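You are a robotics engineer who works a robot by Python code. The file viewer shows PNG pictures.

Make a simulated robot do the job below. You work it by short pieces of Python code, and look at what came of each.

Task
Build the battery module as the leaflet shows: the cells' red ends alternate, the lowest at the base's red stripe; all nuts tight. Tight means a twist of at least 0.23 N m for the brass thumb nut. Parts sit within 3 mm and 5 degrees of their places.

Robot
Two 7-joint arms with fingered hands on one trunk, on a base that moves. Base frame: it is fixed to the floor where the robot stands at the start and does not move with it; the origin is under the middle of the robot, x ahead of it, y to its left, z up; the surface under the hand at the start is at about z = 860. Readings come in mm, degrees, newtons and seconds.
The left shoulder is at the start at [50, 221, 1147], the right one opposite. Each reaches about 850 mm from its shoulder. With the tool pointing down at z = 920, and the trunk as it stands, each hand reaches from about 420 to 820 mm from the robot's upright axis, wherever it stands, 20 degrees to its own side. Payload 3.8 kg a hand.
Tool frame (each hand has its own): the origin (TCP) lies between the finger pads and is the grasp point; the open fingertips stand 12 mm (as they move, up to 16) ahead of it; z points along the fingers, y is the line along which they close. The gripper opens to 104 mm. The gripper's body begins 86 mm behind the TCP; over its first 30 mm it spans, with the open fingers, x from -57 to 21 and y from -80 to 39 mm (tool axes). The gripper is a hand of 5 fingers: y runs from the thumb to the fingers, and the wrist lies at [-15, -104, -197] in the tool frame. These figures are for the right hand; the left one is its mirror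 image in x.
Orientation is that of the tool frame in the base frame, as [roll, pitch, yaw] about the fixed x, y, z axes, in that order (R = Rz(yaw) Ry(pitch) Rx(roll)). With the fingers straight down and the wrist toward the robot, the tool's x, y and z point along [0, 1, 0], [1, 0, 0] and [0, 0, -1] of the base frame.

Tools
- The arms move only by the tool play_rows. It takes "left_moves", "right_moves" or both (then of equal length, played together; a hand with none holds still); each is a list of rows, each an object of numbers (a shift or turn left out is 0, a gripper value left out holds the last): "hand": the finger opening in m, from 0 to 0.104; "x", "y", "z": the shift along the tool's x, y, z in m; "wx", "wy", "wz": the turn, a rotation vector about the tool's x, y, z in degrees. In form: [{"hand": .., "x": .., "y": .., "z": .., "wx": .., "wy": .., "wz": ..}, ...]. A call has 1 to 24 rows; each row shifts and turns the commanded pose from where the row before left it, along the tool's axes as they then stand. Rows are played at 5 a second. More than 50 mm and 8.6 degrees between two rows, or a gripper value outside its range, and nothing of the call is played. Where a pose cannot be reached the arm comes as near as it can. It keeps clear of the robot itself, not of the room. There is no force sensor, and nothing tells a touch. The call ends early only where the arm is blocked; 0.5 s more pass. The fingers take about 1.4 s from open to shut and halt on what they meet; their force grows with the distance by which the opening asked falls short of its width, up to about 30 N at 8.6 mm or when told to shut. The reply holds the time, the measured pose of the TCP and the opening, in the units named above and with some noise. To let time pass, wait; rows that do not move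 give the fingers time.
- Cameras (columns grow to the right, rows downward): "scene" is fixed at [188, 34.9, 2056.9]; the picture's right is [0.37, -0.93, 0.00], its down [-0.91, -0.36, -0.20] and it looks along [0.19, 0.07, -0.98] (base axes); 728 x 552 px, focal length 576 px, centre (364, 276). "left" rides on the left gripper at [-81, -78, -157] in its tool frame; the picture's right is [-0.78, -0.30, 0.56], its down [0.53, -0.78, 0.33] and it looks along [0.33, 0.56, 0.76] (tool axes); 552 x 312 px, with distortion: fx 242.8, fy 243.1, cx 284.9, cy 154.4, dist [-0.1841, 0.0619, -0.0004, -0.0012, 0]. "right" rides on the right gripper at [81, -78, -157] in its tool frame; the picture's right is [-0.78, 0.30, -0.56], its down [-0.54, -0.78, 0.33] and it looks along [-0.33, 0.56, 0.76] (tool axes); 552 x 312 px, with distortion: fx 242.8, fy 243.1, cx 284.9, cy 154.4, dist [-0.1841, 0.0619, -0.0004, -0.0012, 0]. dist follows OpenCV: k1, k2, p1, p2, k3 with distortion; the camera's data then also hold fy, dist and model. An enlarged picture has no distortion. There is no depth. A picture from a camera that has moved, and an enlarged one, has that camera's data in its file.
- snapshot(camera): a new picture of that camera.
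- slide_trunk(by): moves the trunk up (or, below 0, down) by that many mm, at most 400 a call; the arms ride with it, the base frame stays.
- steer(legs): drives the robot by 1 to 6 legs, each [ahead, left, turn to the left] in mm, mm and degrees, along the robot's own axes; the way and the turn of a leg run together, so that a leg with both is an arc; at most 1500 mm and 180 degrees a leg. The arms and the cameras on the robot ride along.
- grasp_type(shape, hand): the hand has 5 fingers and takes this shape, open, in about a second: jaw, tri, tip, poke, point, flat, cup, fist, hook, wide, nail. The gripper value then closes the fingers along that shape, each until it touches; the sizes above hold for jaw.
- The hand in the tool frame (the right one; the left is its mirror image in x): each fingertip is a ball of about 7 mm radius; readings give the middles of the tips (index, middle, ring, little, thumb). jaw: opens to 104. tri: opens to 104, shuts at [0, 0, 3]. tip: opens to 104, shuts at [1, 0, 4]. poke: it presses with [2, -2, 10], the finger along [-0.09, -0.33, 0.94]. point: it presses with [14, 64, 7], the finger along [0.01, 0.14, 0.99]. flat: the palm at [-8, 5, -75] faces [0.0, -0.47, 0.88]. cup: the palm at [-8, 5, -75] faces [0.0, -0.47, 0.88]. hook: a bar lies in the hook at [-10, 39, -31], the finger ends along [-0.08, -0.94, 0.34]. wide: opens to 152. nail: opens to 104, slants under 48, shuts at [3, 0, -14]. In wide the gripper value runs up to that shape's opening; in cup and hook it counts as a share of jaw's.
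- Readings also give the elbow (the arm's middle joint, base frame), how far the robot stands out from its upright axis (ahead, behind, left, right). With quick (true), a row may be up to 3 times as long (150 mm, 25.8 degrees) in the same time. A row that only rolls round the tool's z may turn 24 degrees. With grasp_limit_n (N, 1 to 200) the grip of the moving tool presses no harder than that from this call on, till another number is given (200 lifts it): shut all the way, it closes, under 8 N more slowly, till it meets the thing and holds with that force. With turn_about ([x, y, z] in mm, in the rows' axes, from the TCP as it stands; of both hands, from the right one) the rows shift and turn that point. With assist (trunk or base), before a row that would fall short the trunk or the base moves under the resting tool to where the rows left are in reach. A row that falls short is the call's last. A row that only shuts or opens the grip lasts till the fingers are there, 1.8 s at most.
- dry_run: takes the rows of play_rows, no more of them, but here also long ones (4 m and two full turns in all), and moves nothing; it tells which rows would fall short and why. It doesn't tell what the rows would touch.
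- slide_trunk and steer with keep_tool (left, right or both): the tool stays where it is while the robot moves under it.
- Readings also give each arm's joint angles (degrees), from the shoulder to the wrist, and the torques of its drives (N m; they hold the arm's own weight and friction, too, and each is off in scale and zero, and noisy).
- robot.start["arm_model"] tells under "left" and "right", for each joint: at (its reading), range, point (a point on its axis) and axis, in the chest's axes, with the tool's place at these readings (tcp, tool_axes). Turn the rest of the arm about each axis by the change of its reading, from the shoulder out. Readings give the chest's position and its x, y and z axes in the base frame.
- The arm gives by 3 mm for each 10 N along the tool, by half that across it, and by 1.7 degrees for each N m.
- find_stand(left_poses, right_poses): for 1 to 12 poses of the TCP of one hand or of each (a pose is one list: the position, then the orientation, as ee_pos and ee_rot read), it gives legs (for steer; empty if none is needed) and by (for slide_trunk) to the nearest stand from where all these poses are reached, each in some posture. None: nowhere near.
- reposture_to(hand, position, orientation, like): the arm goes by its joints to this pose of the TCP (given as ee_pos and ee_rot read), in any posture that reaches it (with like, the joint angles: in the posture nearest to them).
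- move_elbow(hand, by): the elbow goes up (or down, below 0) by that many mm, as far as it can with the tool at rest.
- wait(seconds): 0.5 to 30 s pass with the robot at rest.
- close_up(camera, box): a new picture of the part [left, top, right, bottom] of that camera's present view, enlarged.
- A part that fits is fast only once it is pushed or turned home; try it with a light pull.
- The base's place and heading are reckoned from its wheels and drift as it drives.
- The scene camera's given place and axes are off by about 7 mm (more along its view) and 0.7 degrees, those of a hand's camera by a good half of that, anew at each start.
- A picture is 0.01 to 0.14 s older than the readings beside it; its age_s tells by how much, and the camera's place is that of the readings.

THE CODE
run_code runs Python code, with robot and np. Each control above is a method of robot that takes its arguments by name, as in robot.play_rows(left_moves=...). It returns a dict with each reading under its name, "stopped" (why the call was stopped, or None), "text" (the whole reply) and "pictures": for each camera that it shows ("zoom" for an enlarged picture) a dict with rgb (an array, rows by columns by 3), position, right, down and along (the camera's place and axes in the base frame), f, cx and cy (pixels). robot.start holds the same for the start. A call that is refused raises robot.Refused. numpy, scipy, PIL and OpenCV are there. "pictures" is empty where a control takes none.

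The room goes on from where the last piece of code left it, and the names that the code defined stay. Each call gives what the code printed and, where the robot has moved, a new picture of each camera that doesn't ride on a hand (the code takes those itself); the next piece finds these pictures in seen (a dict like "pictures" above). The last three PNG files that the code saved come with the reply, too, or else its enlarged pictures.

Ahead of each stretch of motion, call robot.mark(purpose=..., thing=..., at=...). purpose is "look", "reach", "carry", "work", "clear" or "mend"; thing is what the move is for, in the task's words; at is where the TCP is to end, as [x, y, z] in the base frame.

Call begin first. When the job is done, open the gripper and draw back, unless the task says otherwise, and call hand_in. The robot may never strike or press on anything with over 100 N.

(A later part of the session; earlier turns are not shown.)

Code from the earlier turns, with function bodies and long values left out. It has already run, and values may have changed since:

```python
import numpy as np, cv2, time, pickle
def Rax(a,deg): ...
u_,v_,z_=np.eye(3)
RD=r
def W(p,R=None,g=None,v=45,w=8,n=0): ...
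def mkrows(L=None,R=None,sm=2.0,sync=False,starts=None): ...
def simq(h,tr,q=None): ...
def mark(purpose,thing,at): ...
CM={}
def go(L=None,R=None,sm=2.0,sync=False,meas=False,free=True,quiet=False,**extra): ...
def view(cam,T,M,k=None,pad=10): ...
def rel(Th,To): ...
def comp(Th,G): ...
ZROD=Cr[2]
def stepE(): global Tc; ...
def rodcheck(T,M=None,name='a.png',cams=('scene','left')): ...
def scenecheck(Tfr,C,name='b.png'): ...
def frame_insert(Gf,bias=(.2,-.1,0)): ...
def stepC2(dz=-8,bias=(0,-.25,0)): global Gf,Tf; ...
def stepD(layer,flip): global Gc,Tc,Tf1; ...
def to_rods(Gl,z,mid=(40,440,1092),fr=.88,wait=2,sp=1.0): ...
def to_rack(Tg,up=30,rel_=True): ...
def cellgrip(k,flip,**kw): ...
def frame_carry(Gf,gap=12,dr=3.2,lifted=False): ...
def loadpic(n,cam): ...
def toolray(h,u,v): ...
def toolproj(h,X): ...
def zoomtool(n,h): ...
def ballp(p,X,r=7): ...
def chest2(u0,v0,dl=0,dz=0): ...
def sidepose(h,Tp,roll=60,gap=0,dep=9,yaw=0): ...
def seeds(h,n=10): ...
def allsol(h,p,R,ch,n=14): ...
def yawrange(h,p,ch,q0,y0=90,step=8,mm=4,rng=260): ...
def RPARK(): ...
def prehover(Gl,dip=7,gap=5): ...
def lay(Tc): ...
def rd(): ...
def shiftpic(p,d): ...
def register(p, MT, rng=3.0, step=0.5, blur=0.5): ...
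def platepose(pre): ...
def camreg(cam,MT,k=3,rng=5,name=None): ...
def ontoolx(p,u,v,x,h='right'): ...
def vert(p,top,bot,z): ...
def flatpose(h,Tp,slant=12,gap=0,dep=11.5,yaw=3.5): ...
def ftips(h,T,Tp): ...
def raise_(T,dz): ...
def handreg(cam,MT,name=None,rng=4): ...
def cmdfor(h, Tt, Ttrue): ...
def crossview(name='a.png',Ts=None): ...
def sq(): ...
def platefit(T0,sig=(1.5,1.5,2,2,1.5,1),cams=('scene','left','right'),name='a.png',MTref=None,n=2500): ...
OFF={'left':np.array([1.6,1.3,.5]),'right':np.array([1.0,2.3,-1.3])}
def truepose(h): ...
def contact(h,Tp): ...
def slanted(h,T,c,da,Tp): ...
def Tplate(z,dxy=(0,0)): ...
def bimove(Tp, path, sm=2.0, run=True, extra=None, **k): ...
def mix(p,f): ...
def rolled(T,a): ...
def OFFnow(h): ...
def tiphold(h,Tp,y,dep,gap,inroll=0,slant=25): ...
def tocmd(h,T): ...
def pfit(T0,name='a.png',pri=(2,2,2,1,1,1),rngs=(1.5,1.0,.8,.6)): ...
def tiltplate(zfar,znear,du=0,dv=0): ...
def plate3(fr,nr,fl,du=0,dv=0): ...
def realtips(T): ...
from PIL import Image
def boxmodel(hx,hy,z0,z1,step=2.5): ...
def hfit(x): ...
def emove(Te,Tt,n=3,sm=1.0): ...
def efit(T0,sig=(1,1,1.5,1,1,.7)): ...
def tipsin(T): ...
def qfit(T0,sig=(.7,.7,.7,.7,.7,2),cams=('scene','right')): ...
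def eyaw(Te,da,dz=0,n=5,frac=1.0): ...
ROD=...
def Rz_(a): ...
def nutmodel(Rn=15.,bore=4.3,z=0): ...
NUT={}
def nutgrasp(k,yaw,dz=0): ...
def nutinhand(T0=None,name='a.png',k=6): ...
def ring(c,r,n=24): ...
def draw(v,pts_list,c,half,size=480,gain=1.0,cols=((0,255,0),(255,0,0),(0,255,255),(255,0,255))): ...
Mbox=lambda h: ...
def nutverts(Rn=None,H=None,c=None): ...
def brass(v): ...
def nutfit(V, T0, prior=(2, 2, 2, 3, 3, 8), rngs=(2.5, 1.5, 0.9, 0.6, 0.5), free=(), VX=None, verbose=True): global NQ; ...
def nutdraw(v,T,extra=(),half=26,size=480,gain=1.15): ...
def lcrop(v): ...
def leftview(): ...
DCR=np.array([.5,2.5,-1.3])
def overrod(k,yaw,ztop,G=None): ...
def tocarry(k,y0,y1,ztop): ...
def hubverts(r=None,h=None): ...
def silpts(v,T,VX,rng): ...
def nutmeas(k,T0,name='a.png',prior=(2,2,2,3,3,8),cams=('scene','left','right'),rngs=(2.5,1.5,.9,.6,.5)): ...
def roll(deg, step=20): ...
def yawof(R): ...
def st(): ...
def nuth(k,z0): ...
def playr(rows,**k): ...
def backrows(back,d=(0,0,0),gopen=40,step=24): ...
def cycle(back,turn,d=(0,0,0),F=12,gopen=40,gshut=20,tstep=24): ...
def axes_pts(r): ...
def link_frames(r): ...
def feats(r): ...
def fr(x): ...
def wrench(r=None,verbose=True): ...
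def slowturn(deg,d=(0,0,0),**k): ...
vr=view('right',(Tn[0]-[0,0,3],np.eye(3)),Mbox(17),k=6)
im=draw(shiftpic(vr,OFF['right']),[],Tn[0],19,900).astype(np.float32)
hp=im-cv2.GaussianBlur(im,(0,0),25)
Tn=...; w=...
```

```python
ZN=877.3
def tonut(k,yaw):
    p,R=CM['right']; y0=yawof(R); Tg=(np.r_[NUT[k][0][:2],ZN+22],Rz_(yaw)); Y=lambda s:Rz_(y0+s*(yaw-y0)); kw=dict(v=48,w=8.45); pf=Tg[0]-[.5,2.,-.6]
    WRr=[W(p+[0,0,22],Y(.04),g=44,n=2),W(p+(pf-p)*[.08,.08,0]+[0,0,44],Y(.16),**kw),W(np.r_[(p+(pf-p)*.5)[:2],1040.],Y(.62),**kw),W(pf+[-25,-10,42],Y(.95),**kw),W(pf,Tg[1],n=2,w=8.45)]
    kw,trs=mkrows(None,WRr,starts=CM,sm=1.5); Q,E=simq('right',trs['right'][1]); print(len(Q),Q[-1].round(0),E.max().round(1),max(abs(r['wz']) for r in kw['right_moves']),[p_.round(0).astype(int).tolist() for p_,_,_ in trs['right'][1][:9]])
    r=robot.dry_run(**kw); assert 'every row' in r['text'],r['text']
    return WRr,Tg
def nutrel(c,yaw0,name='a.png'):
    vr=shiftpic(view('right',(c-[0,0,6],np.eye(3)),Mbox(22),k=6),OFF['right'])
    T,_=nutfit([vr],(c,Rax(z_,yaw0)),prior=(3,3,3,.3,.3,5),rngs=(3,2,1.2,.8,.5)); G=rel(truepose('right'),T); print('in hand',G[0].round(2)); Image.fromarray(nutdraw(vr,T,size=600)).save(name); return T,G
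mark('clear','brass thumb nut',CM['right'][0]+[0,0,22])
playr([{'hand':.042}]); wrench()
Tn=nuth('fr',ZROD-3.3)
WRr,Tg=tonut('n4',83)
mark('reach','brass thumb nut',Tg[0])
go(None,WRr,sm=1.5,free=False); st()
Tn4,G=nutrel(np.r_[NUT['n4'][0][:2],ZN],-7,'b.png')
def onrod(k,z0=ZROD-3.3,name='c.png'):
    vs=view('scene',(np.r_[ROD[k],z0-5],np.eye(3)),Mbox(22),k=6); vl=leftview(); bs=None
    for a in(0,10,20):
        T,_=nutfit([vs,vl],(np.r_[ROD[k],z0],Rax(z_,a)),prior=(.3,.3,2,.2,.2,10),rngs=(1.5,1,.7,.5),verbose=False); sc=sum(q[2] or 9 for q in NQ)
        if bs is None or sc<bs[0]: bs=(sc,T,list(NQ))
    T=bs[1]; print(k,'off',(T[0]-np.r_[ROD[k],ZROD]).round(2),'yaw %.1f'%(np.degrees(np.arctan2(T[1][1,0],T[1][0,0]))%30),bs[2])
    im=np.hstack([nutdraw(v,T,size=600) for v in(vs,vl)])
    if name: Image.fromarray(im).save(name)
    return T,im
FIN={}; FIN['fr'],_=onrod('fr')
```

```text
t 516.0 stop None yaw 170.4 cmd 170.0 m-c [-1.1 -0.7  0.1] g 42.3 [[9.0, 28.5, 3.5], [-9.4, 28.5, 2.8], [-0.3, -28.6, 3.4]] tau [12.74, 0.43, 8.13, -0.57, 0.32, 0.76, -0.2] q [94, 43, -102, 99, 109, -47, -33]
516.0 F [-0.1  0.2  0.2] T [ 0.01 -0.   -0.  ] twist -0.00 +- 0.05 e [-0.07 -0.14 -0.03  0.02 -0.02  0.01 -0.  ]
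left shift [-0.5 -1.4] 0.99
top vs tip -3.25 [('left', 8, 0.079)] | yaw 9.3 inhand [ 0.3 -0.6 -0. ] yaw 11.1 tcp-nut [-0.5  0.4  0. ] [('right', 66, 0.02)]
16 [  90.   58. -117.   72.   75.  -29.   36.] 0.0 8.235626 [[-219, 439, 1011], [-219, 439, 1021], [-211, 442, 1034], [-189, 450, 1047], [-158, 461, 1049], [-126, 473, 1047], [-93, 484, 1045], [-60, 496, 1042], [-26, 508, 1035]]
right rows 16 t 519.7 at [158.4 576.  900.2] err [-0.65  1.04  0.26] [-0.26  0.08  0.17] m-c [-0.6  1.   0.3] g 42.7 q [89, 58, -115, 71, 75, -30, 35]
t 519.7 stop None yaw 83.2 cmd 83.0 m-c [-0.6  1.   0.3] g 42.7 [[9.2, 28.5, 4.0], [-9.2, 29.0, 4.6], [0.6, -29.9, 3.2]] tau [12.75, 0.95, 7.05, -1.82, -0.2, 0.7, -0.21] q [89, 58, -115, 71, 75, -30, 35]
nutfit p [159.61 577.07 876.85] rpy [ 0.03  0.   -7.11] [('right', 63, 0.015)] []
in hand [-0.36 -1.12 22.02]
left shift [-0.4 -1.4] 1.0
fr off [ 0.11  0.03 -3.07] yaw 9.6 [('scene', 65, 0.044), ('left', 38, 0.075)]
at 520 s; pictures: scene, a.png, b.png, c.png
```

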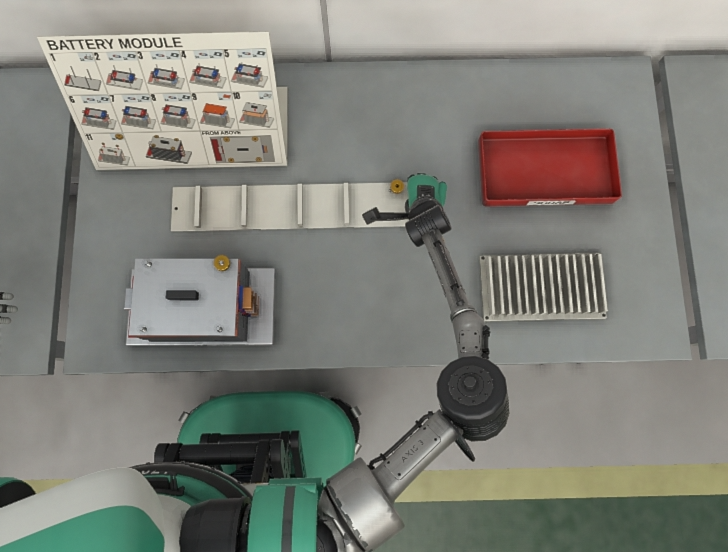

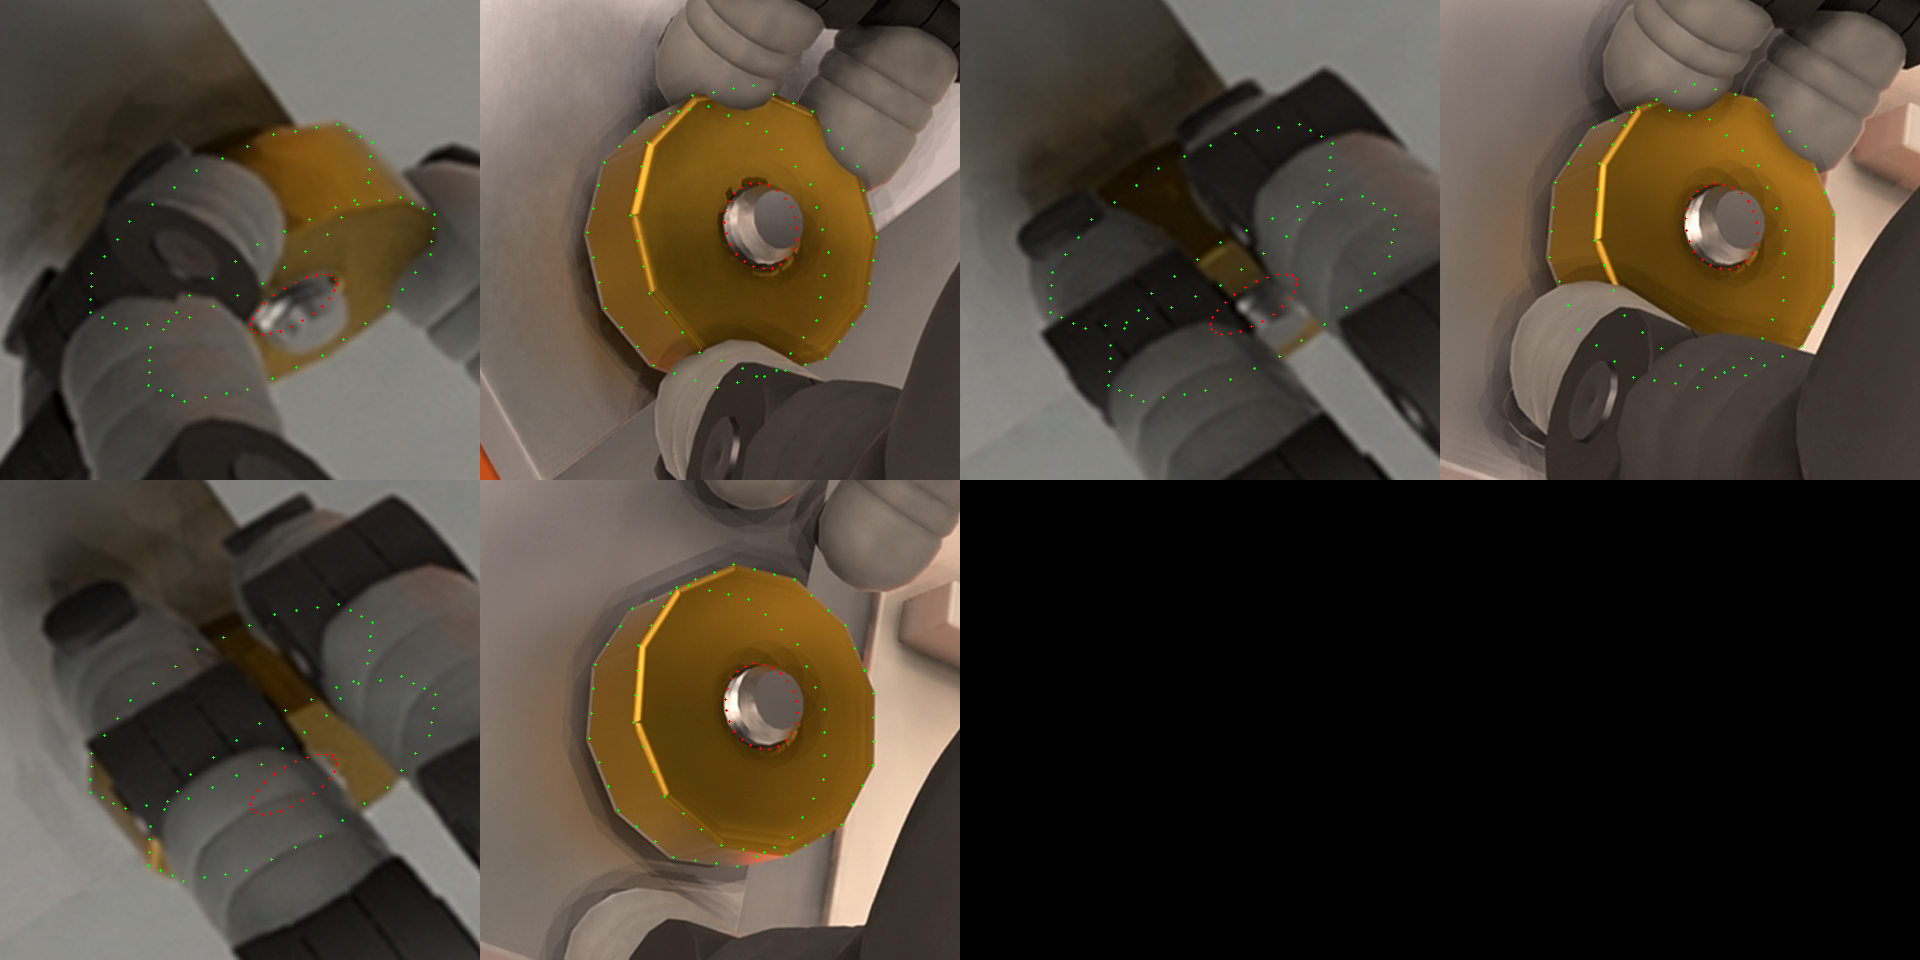

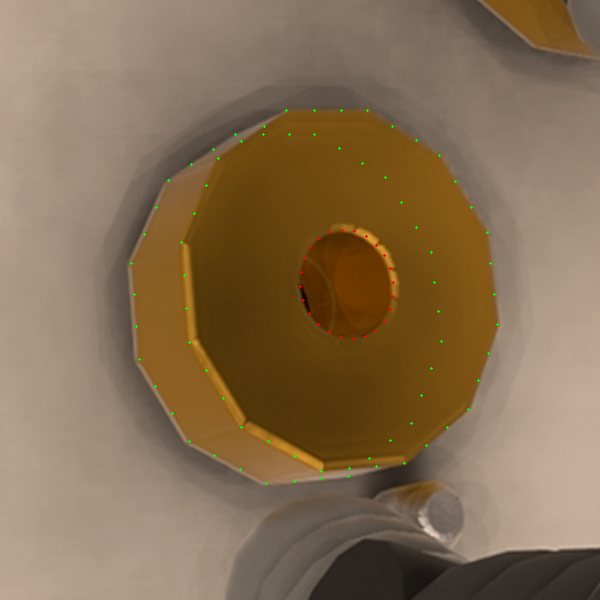

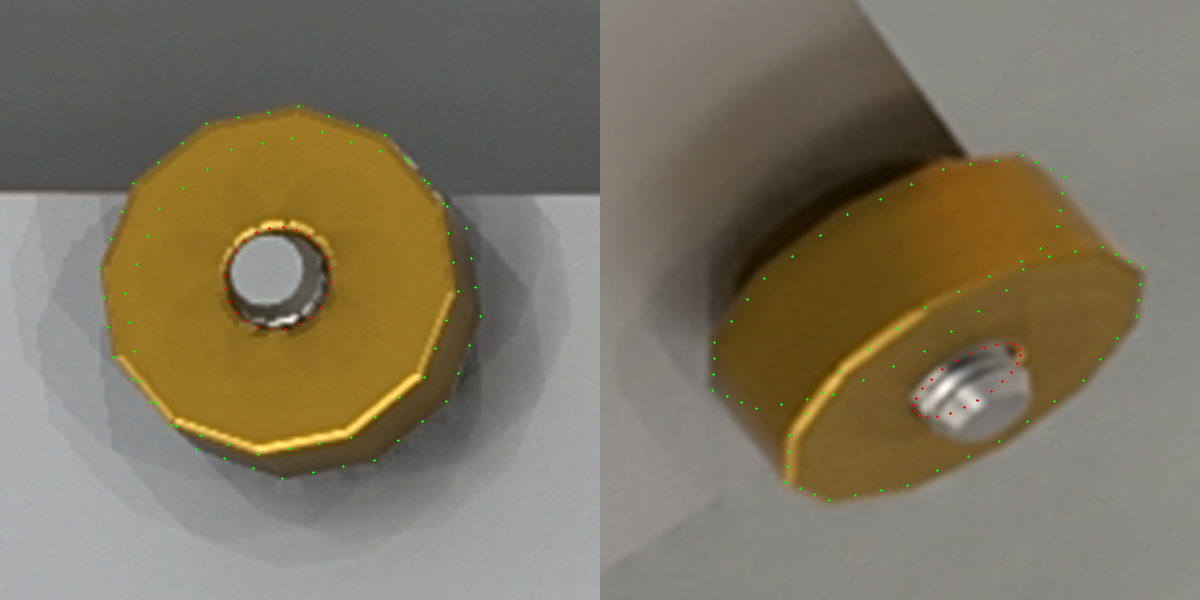

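```python
def picknut(G,dyaw=8):
    p,R=CM['right']; pc=p+R@(G[0]-[.3,.3,1.0])
    mark('reach','brass thumb nut',pc)
    go(None,[W(pc,g=37,n=3)],sm=1.0,free=False); st()
    playr([{'hand':.022}],grasp_limit_n=12)
    return pc
def carrynut(k,y1,ztop,Gn_):
    p,R=CM['right']; y0=yawof(R); pf,Rf=overrod(k,y1,ztop,Gn_); pf=pf-DCR; Y=lambda s:Rz_(y0+s*(y1-y0)); kw=dict(v=48,w=8.5)
    WRr=[W(p+[0,0,16],Y(.02),n=1,w=8.5),W(p+(pf-p)*[.08,.08,0]+[0,0,75],Y(.13),**kw),W(np.r_[(p+(pf-p)*.45)[:2],pf[2]+26],Y(.46),**kw),W(np.r_[(p+(pf-p)*.95)[:2],pf[2]+14],Y(.9),**kw),W(pf,Rf,**kw)]
    kw,trs=mkrows(None,WRr,starts=CM,sm=1.3); Q,E=simq('right',trs['right'][1]); print(len(Q),Q[-1].round(0),E.max().round(1),max(abs(r['wz']) for r in kw['right_moves']),[p_.round(0).astype(int).tolist() for p_,_,_ in trs['right'][1]])
    assert len(Q)<=24; r=robot.dry_run(**kw); assert 'every row' in r['text'],r['text']
    return WRr
pc=picknut(G)
Tn,Gn=nutrel(Tn4[0],-7)
WRr=carrynut('nl',255,ZROD+17.5,(Gn[0]+[0,0,.7],None))
```

```text
right rows 4 t 521.1 at [158.1 574.3 880.4] err [-1.47  0.77  1.48] [ 0.16 -0.18  0.26] m-c [-1.5  0.8  1.5] g 35.8 q [86, 57, -115, 69, 73, -27, 37]
t 521.1 stop None yaw 83.3 cmd 83.0 m-c [-1.5  0.8  1.5] g 35.8 [[8.2, 25.6, 4.3], [-8.7, 24.1, 4.9], [0.9, -26.3, 2.5]] tau [11.3, 2.15, 5.81, -1.86, -0.21, 0.62, -0.18] q [86, 57, -115, 69, 73, -27, 37]
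t 522.5 stop None yaw 83.2 cmd 83.0 m-c [-1.2  0.2 -1. ] g 25.8 [[8.0, 18.9, 4.0], [-8.9, 18.2, 1.4], [0.2, -16.6, 2.0]] tau [12.77, 1.66, 6.53, -2.21, -0.16, 0.69, -0.22] q [86, 56, -115, 69, 73, -27, 37]
nutfit p [160.04 577.11 875.25] rpy [-1.44 -0.33 -9.78] [('right', 48, 0.016)] []
in hand [-0.6   1.22  1.34]
23 [ 91.   4. -94.  76. 127. -88. -95.] 0.0 8.159447 [[160, 574, 885], [153, 570, 903], [136, 562, 928], [116, 552, 952], [91, 540, 969], [63, 526, 983], [35, 513, 998], [7, 499, 1013], [-20, 486, 1028], [-48, 472, 1043], [-76, 459, 1055], [-104, 445, 1056], [-132, 431, 1055], [-160, 418, 1053], [-188, 404, 1052], [-216, 390, 1051], [-244, 377, 1049], [-272, 363, 1048], [-300, 349, 1047], [-327, 336, 1045], [-344, 328, 1040], [-356, 322, 1034], [-361, 319, 1031]]
at 522 s; pictures: scene, a.png
```

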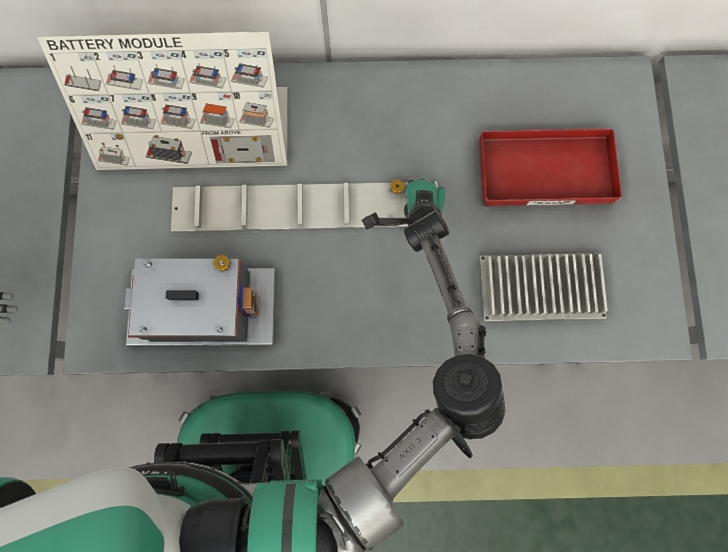

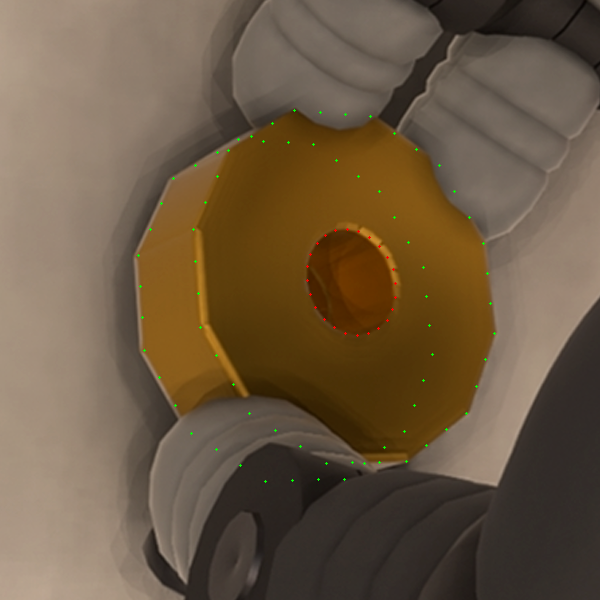

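```python
p,R=CM['right']; mark('carry','brass thumb nut',WRr[-1]['p'])
go(None,[W(p+[0,0,12],Rz_(85),n=1),W(p+[-8,-4,36],Rz_(97),n=2,w=8.5)],sm=1.0,free=False); st()
def nutin(Gp,name='a.png'):
    T0=comp(truepose('right'),Gp); vr=shiftpic(view('right',(T0[0]-[0,0,6],np.eye(3)),Mbox(20),k=6),OFF['right'])
    T,_=nutfit([vr],T0,prior=(3,3,3,4,4,5),rngs=(2,1.2,.8,.5)); G=rel(truepose('right'),T); print('in hand',G[0].round(2),'tilt',np.degrees(T[1][:2,2]).round(1)); Image.fromarray(nutdraw(vr,T,size=600)).save(name); return T,G
Tn,Gn=nutin(Gn)
```

```text
right rows 4 t 523.8 at [150.1 571.5 915.4] err [-1.47  1.99  0.54] [0.1  0.12 0.3 ] m-c [-1.5  2.   0.5] g 25.1 q [87, 60, -109, 71, 93, -29, 4]
t 523.8 stop None yaw 97.3 cmd 97.0 m-c [-1.5  2.   0.5] g 25.1 [[8.4, 18.2, 2.7], [-8.9, 18.2, 1.4], [0.2, -18.1, 1.9]] tau [12.37, 2.02, 7.55, -1.86, 0.08, 0.89, -0.23] q [87, 60, -109, 71, 93, -29, 4]
nutfit p [151.11 575.07 913.24] rpy [-1.21 -0.32  4.21] [('right', 45, 0.024)] []
in hand [-0.2   1.26  0.88] tilt [-0.4  1.2]
at 524 s; pictures: scene, a.png
```

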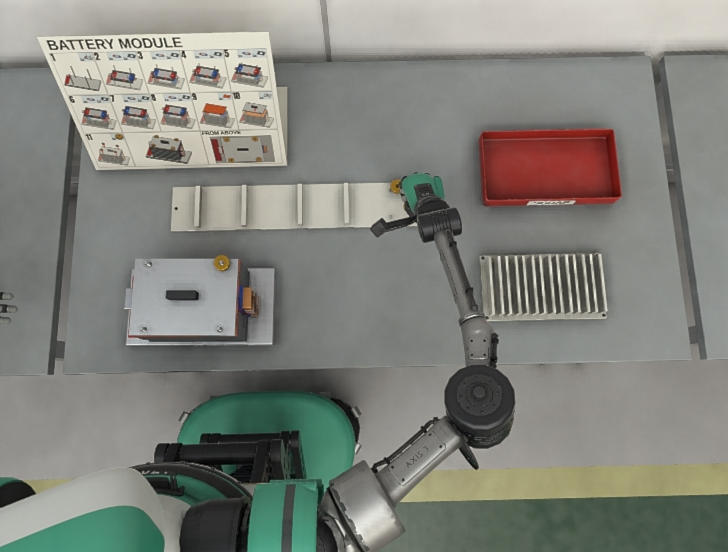

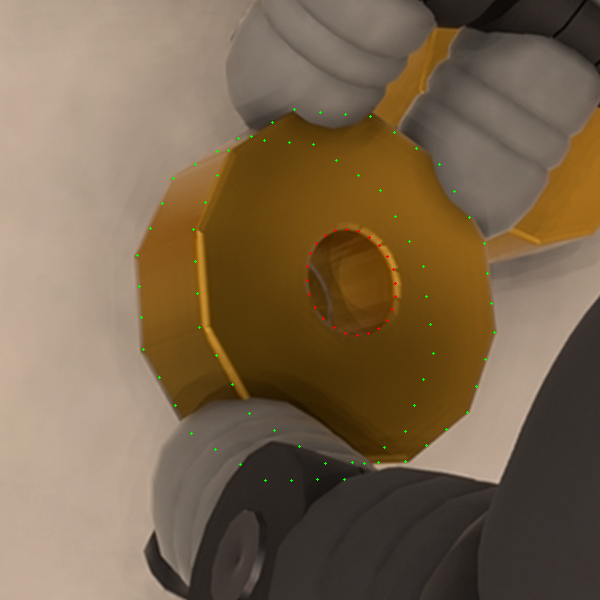

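```python
def carry2(k,y1,ztop,Gn_):
    p,R=CM['right']; y0=yawof(R); pf,Rf=overrod(k,y1,ztop,Gn_); pf=pf-DCR; Y=lambda s:Rz_(y0+s*(y1-y0)); kw=dict(v=48,w=8.5)
    WRr=[W(p+(pf-p)*[.1,.1,0]+[0,0,50],Y(.11),**kw),W(np.r_[(p+(pf-p)*.45)[:2],pf[2]+24],Y(.43),**kw),W(np.r_[(p+(pf-p)*.95)[:2],pf[2]+14],Y(.9),**kw),W(pf,Rf,**kw)]
    kw,trs=mkrows(None,WRr,starts=CM,sm=1.5); Q,E=simq('right',trs['right'][1]); print(len(Q),Q[-1].round(0),E.max().round(1),max(abs(r['wz']) for r in kw['right_moves']),[p_.round(0).astype(int).tolist() for p_,_,_ in trs['right'][1]][::2])
    assert len(Q)<=24; r=robot.dry_run(**kw); assert 'every row' in r['text'],r['text']
    mark('carry','brass thumb nut',pf); go(None,WRr,sm=1.5,free=False); st(); print(RD["right joints allow a turn about the tool's z of"])
carry2('nl',265,ZROD+17.5,(Gn[0]+[0,-.4,1.2],None))
Tn,V_,dk=nutmeas('nl',comp(truepose('right'),(Gn[0]+[0,0,1],Gn[1])))
```

```text
22 [  90.    0.  -94.   72.  125.  -95. -103.] 0.0 8.195122 [[144, 566, 922], [99, 544, 963], [46, 518, 992], [-9, 491, 1020], [-64, 464, 1047], [-118, 438, 1054], [-171, 412, 1052], [-224, 386, 1050], [-277, 360, 1048], [-329, 335, 1045], [-357, 321, 1034]]
right rows 22 t 528.7 at [-361.4  316.9 1033.1] err [ 0.12 -2.37  1.82] [-0.18  0.08  0.2 ] m-c [ 0.1 -2.4  1.8] g 21.7 q [90, 1, -94, 72, 126, -95, -103]
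t 528.7 stop None yaw 265.2 cmd 265.0 m-c [ 0.1 -2.4  1.8] g 21.7 [[8.2, 18.2, 3.2], [-9.0, 19.3, 4.2], [0.3, -17.8, 3.4]] tau [13.61, 0.85, 7.3, -0.37, 0.75, -0.03, -0.15] q [90, 1, -94, 72, 126, -95, -103]
[90.0, -80.0]
left shift [-1.2 -2.1] 0.98
nutfit p [-361.65  318.23 1030.12] rpy [ -0.61  -3.67 172.28] [('scene', 33, 0.193), ('left', 50, 0.041), ('right', 44, 0.014)] [[0.22, 0.08, 0.57]]
nl mouth off [-1.22 -2.4 ] top vs tip 19.72 tilt [ 3.6 -1.1] yaw 22.3
   in hand [-0.98  0.95  1.18] tilt [ 3.7 -1. ] yaw 3.2
at 529 s; pictures: scene, a.png
```

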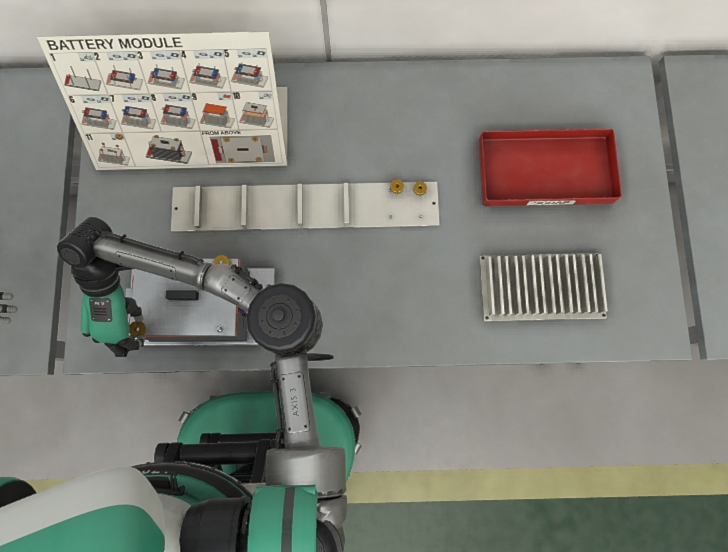

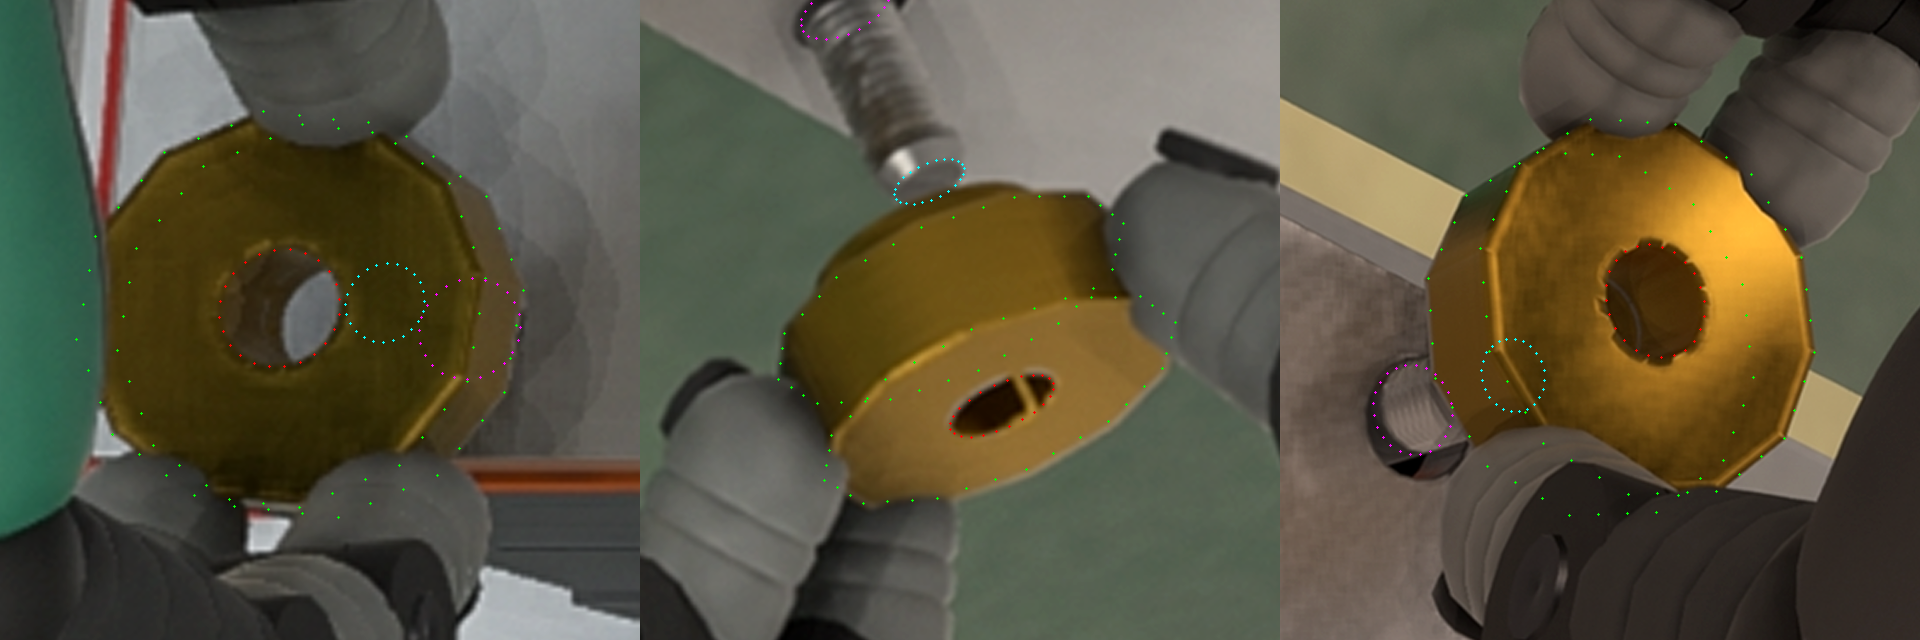

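```python
def nutdown(k,Tn,ztop,n=3,mix=.5):
    p,R=CM['right']; c=Tn[0]-14*mix*Tn[1][:,2]; d=np.r_[ROD[k]-c[:2],ZROD+ztop-Tn[0][2]]
    go(None,[W(p+d*[1,1,.3],n=1),W(p+d,n=n-1)],sm=.7,free=False); st(); wrench()
    return nutmeas(k,(Tn[0]+d,Tn[1]))
Tn,V_,dk=nutdown('nl',Tn,15.)
```

```text
right rows 4 t 530.0 at [-359.5  319.2 1028. ] err [ 1.26 -2.56  1.4 ] [-0.11  0.15  0.14] m-c [ 1.3 -2.6  1.4] g 23.6 q [90, 1, -94, 72, 125, -95, -104]
t 530.0 stop None yaw 265.1 cmd 265.0 m-c [ 1.3 -2.6  1.4] g 23.6 [[7.8, 18.2, 3.5], [-9.0, 19.3, 4.2], [0.0, -19.2, 3.7]] tau [13.49, 0.82, 7.35, -0.35, 0.77, -0.15, -0.19] q [90, 1, -94, 72, 125, -95, -104]
530.0 F [ 0.1 -0.2 -0.7] T [ 0.02 -0.01  0.  ] twist 0.00 +- 0.05 e [ 0.18  0.45  0.26  0.14  0.   -0.02  0.01]
left shift [-1.3 -2. ] 0.98
nutfit p [-361.21  321.69 1024.97] rpy [ -0.76  -2.81 171.74] [('scene', 38, 0.171), ('left', 46, 0.033), ('right', 51, 0.021)] [[1.86, -1.61, 0.12]]
nl mouth off [-0.56  1.07] top vs tip 14.57 tilt [ 2.7 -1.2] yaw 21.7
   in hand [-0.75  1.53  1.66] tilt [ 2.9 -1.2] yaw 3.4
at 530 s; pictures: scene, a.png
```

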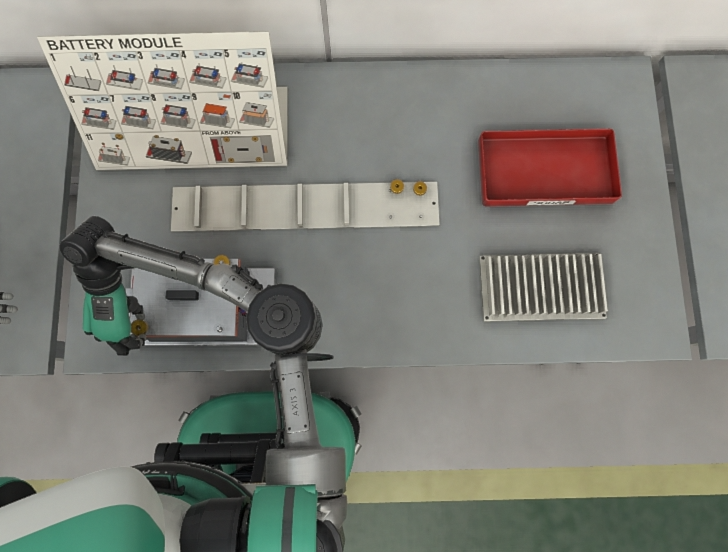

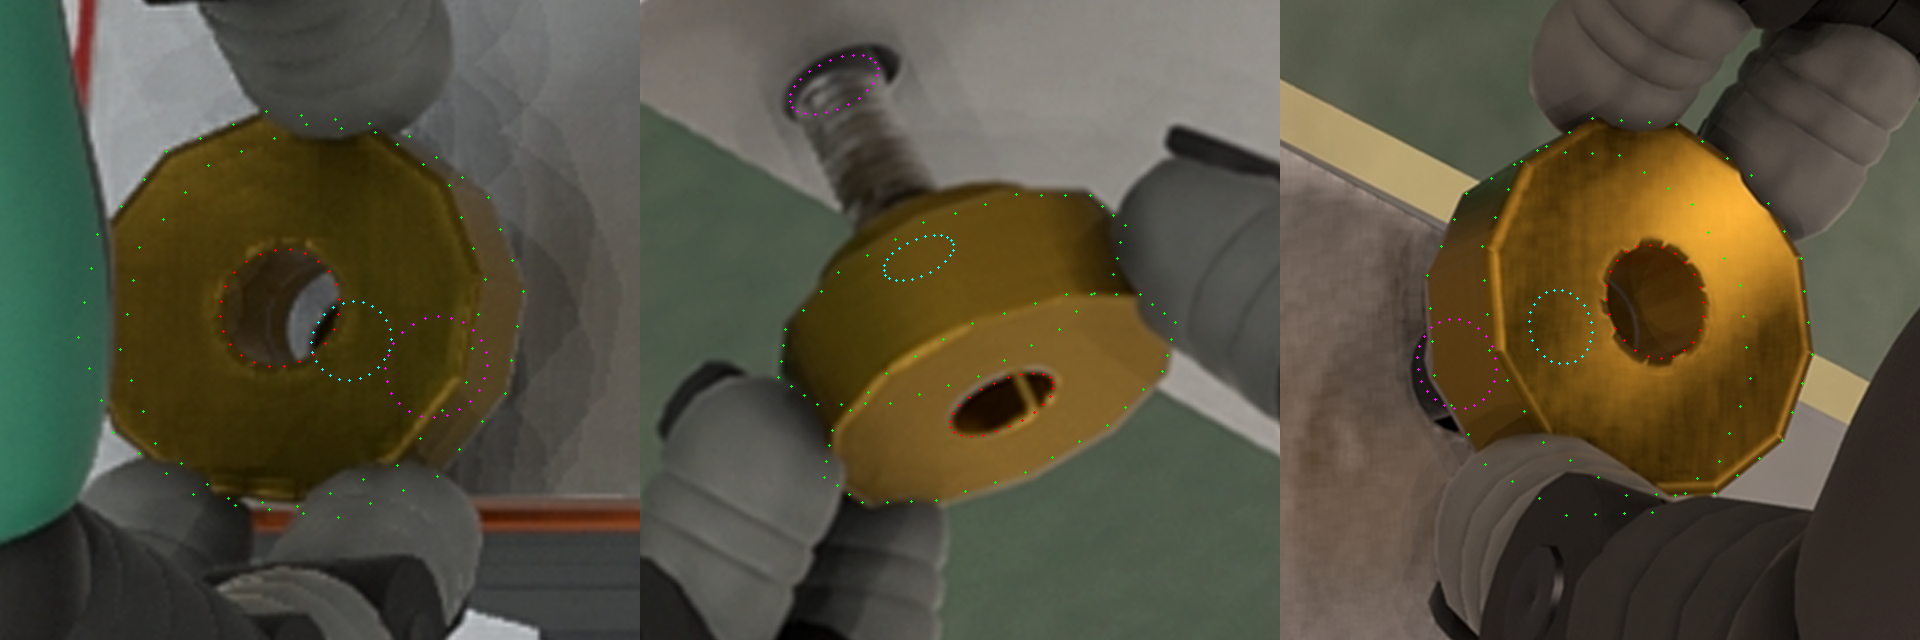

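```python
def nutpush(k,Tn,frac=.8):
    p,R=CM['right']; c=Tn[0]-10*Tn[1][:,2]; d=np.r_[(ROD[k]-c[:2])*frac,ZROD+1.9-3.0-Tn[0][2]]
    go(None,[W(p+d*[1,1,.08],n=1),W(p+d,n=5)],sm=.7,free=False); st(); wrench()
    return nutmeas(k,(np.r_[ROD[k],ZROD+2.],Rax(z_,np.degrees(np.arctan2(Tn[1][1,0],Tn[1][0,0])))),prior=(1,1,4,3,3,5))
Tn,V_,dk=nutpush('nl',Tn)
```

```text
right rows 7 t 531.9 at [-359.5  318.4 1014. ] err [ 0.96 -2.61  3.1 ] [-0.14  0.25  0.08] m-c [ 1.  -2.6  3.1] g 22.4 q [88, 0, -94, 71, 124, -94, -105]
t 531.9 stop None yaw 265.1 cmd 265.0 m-c [ 1.  -2.6  3.1] g 22.4 [[7.8, 18.2, 3.5], [-7.8, 17.9, 4.4], [0.0, -19.2, 3.7]] tau [11.85, -0.11, 5.82, -0.57, 0.29, 0.07, -0.25] q [88, 0, -94, 71, 124, -94, -105]
531.9 F [-0.4 -0.3  4.2] T [ 0.01  0.02 -0.02] twist -0.02 +- 0.05 e [-1.45 -0.31 -1.25 -0.2  -0.47  0.21 -0.05]
left shift [-1.2 -2.1] 0.98
nutfit p [-361.41  320.83 1012.33] rpy [  0.01  -1.04 172.08] [('scene', 36, 0.187), ('left', 47, 0.052), ('right', 53, 0.025)] [[1.03, -1.13, -0.56]]
nl mouth off [-0.37 -0.04] top vs tip 1.92 tilt [ 1.  -0.1] yaw 22.1
   in hand [-1.91  1.26  1.28] tilt [ 1.7 -0.2] yaw 2.9
at 532 s; pictures: scene, a.png
```

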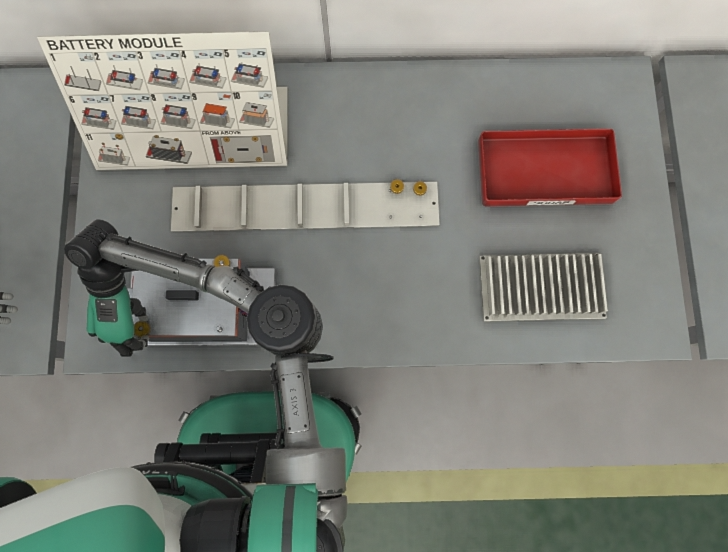

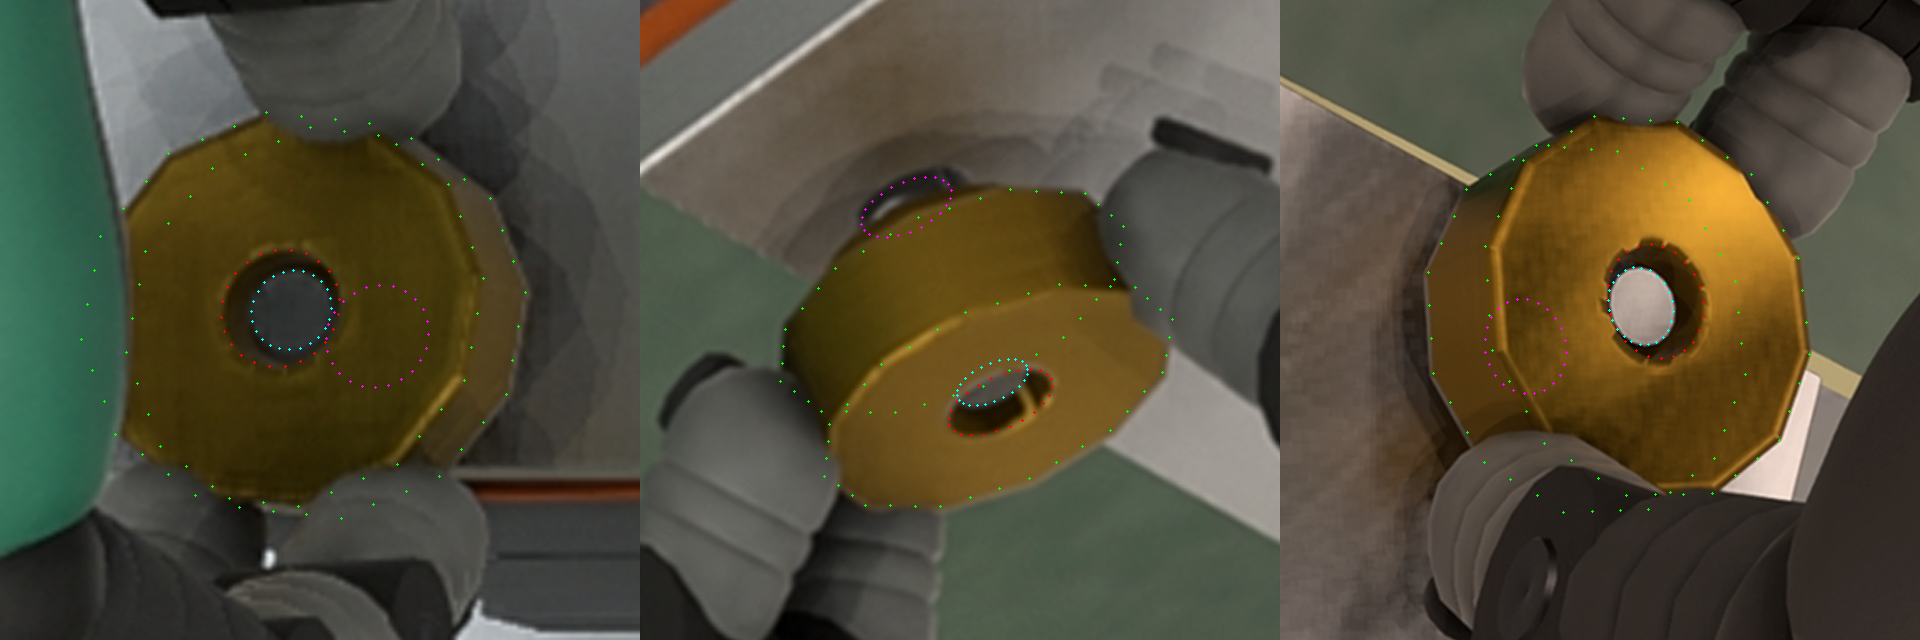

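```python
def firststroke(turn,d):
    dt=CM['right'][1].T@np.array(d,float)/1000; rest=turn-8.5; n=int(np.ceil((rest-9)/18))
    mark('work','brass thumb nut',CM['right'][0]+d)
    playr([{'wz':8.5,'x':dt[0],'y':dt[1],'z':dt[2]}]+[{'wz':(rest-9)/n}]*n+[{'wz':9.}]); wrench()
IMS=[]
firststroke(205,(-1.4,-1.8,.3))
Tn=nuth('nl',ZROD+1.2); print(RD["right joints allow a turn about the tool's z of"])
```

```text
t 535.1 stop None yaw 60.4 cmd 60.0 m-c [ 0.1 -1.3  0.4] g 22.4 [[7.7, 18.5, 3.9], [-8.7, 19.4, 3.9], [0.5, -18.2, 2.6]] tau [10.84, 0.46, 6.78, -0.38, -0.06, -0.94, -0.33] q [92, -3, -99, 105, 62, -108, 135]
535.1 F [-2.5 -0.2 -0.9] T [ 0.01 -0.04 -0.02] twist -0.02 +- 0.05 e [ 0.01 -0.19 -0.23  0.17  0.41 -0.43 -0.13]
left shift [-1.5 -2. ] 0.98
top vs tip 1.00 [('left', 50, 0.056)] | yaw 6.1 inhand [-0.2  0.4 -0.1] yaw 24.3 tcp-nut [-0.4 -0.3 -0.1] [('right', 54, 0.032)]
[50.0, -290.0]
at 535 s; pictures: scene, a.png
```

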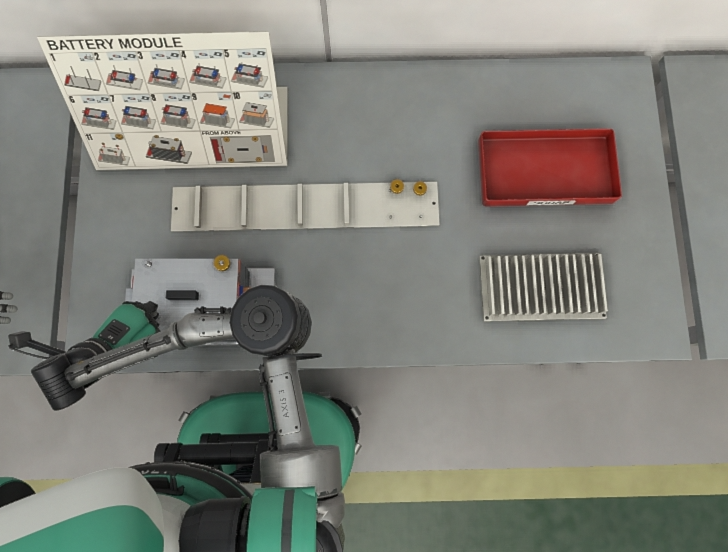

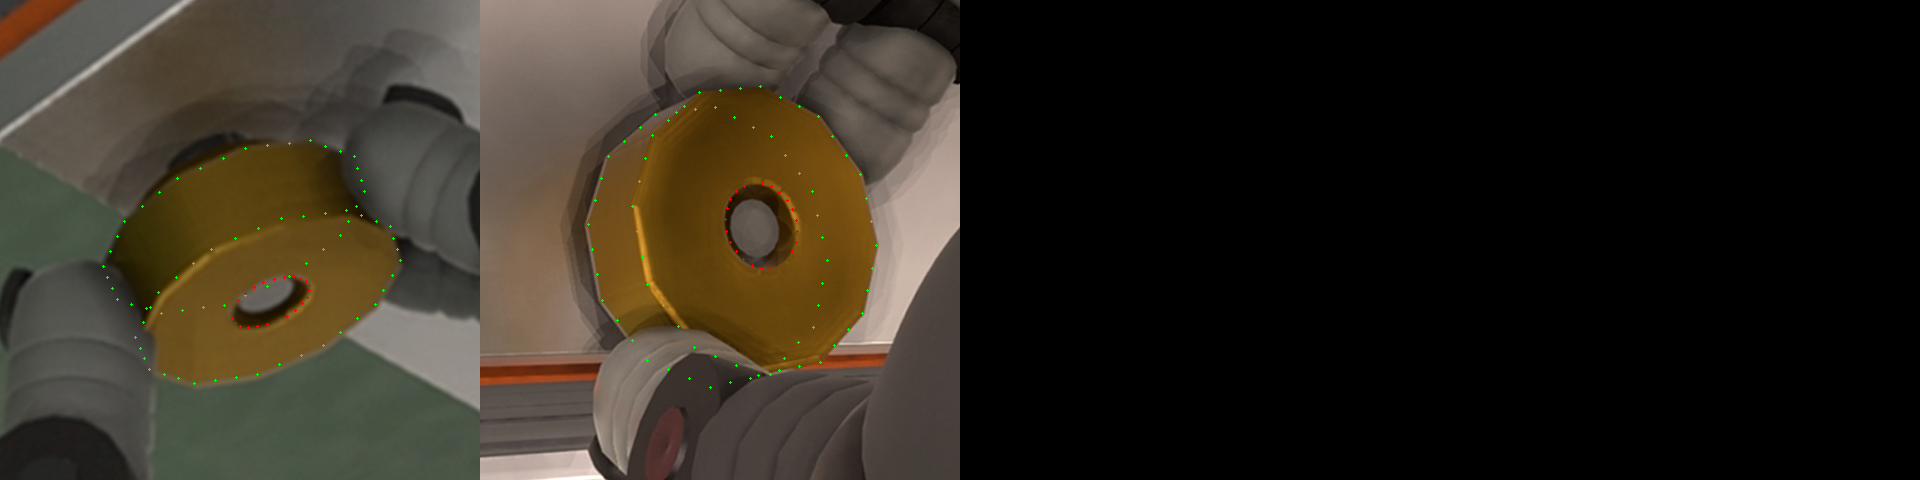

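```python
def rundown(k,Tn,n,sw=215,first=None):
    for i in range(n):
        z0=Tn[0][2]; d=np.r_[np.clip(-DTCP[:2]*.3,-.6,.6),-.73+np.clip((-.6-DTCP[2])*.4,-.4,.4)]
        cycle(first if(first and i==0) else sw,sw,d=d); w=wrench(); Tn=nuth(k,z0-.73)
        if z0-Tn[0][2]<.35 or w[5]>.17: print('early stop'); break
    return Tn
IMS=[]
Tn=rundown('nl',Tn,6)
```

```text
t 542.6 stop None yaw 60.4 cmd 60.0 m-c [ 1.1 -3.1  1.3] g 21.5 [[9.1, 19.1, 4.0], [-9.3, 17.1, 1.8], [0.3, -18.1, 2.7]] tau [10.29, -0.54, 7.17, 0.16, -0.02, -0.26, -0.28] q [90, -2, -98, 105, 60, -111, 134]
542.6 F [-0.6 -2.1  0.1] T [ 0.03 -0.03 -0.  ] twist -0.00 +- 0.05 e [-0.51 -0.84  0.13  0.45  0.45  0.23 -0.08]
left shift [-1. -2.] 0.97
top vs tip 0.24 [('left', 49, 0.065)] | yaw 6.5 inhand [ 1.5  0.8 -0.5] yaw 23.9 tcp-nut [ 0.9 -1.4 -0.5] [('right', 53, 0.03)]
t 550.3 stop None yaw 60.6 cmd 60.0 m-c [ 0.7 -1.3  1.2] g 21.4 [[9.3, 15.7, 4.2], [-9.1, 17.3, 4.6], [0.6, -19.1, 2.9]] tau [9.56, -0.56, 6.69, 0.26, 0.06, -0.68, -0.23] q [86, -2, -95, 105, 56, -113, 132]
550.3 F [-2.  -1.2  0.5] T [ 0.01 -0.03  0.11] twist 0.11 +- 0.05 e [-1.25 -0.45 -0.36  0.24  0.54 -0.21 -0.03]
left shift [-1.1 -2.1] 0.98
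top vs tip -0.50 [('left', 37, 0.069)] | yaw 9.0 inhand [-0.9 -0.2 -0.7] yaw 21.6 tcp-nut [-0.7  0.7 -0.7] [('right', 50, 0.023)]
t 557.9 stop None yaw 59.9 cmd 60.0 m-c [ 0.1 -1.2  0.3] g 22.4 [[8.7, 17.1, 4.0], [-9.1, 17.3, 4.6], [1.4, -19.1, 3.1]] tau [10.3, -0.78, 7.07, 0.42, -0.16, -0.92, -0.23] q [86, -2, -95, 105, 56, -113, 132]
557.9 F [-2.2 -0.8 -1.4] T [-0.03 -0.01  0.08] twist 0.08 +- 0.05 e [-0.49 -0.59  0.03  0.33  0.32 -0.44 -0.03]
left shift [-0.1 -3. ] 0.97
top vs tip -1.28 [('left', 33, 0.072)] | yaw 1.8 inhand [-1.3 -0.  -0.7] yaw 28.1 tcp-nut [-1.1  0.7 -0.7] [('right', 51, 0.019)]
t 565.2 stop None yaw 60.6 cmd 60.0 m-c [ 0.4 -2.   1.4] g 23.3 [[8.9, 18.2, 4.4], [-8.1, 16.5, 3.5], [0.9, -18.5, 2.0]] tau [10.63, -1.37, 7.37, 0.38, -0.14, -0.51, -0.25] q [86, -2, -95, 105, 57, -112, 132]
565.2 F [-1.  -1.8 -1.2] T [-0.   -0.04  0.04] twist 0.04 +- 0.05 e [-0.16 -1.27  0.32  0.36  0.34 -0.05 -0.05]
left shift [-0.5 -3.7] 0.97
top vs tip -2.04 [('left', 33, 0.059)] | yaw 1.8 inhand [ 1.2  0.1 -0.7] yaw 28.8 tcp-nut [ 1.  -0.7 -0.7] [('right', 51, 0.023)]
t 572.8 stop None yaw 60.6 cmd 60.0 m-c [ 0.3 -2.2  0.7] g 23.3 [[7.7, 17.8, 2.8], [-8.9, 17.1, 4.0], [-0.5, -18.8, 2.8]] tau [10.32, -0.88, 7.17, -0.12, -0.43, -0.28, -0.13] q [87, -2, -96, 105, 56, -113, 133]
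572.8 F [ 0.8 -0.8  0.4] T [-0.   -0.03  0.09] twist 0.09 +- 0.05 e [-0.45 -0.79  0.13 -0.13  0.05  0.2   0.07]
left shift [-0.1 -3.9] 0.96
top vs tip -2.83 [('left', 32, 0.103)] | yaw 24.8 inhand [ 1.3  0.4 -0.5] yaw 5.8 tcp-nut [ 1.  -1.  -0.5] [('right', 50, 0.019)]
t 580.0 stop None yaw 60.5 cmd 60.0 m-c [ 0.5 -2.   0.3] g 19.1 [[7.9, 16.2, 4.1], [-7.9, 17.0, 3.6], [-1.7, -18.4, 3.1]] tau [10.34, -0.55, 7.04, -0.31, -0.51, -0.49, -0.21] q [86, -2, -96, 105, 56, -112, 132]
580.0 F [0.3 0.2 0.3] T [-0.   -0.04  0.01] twist 0.01 +- 0.05 e [-0.45 -0.42 -0.   -0.35 -0.03 -0.02 -0.01]
left shift [ 0.  -4.1] 0.95
top vs tip -3.34 [('left', 26, 0.135)] | yaw 18.4 inhand [ 0.7 -0.1 -1. ] yaw 12.1 tcp-nut [ 0.6 -0.3 -1. ] [('right', 54, 0.025)]
at 580 s; pictures: scene, a.png
```

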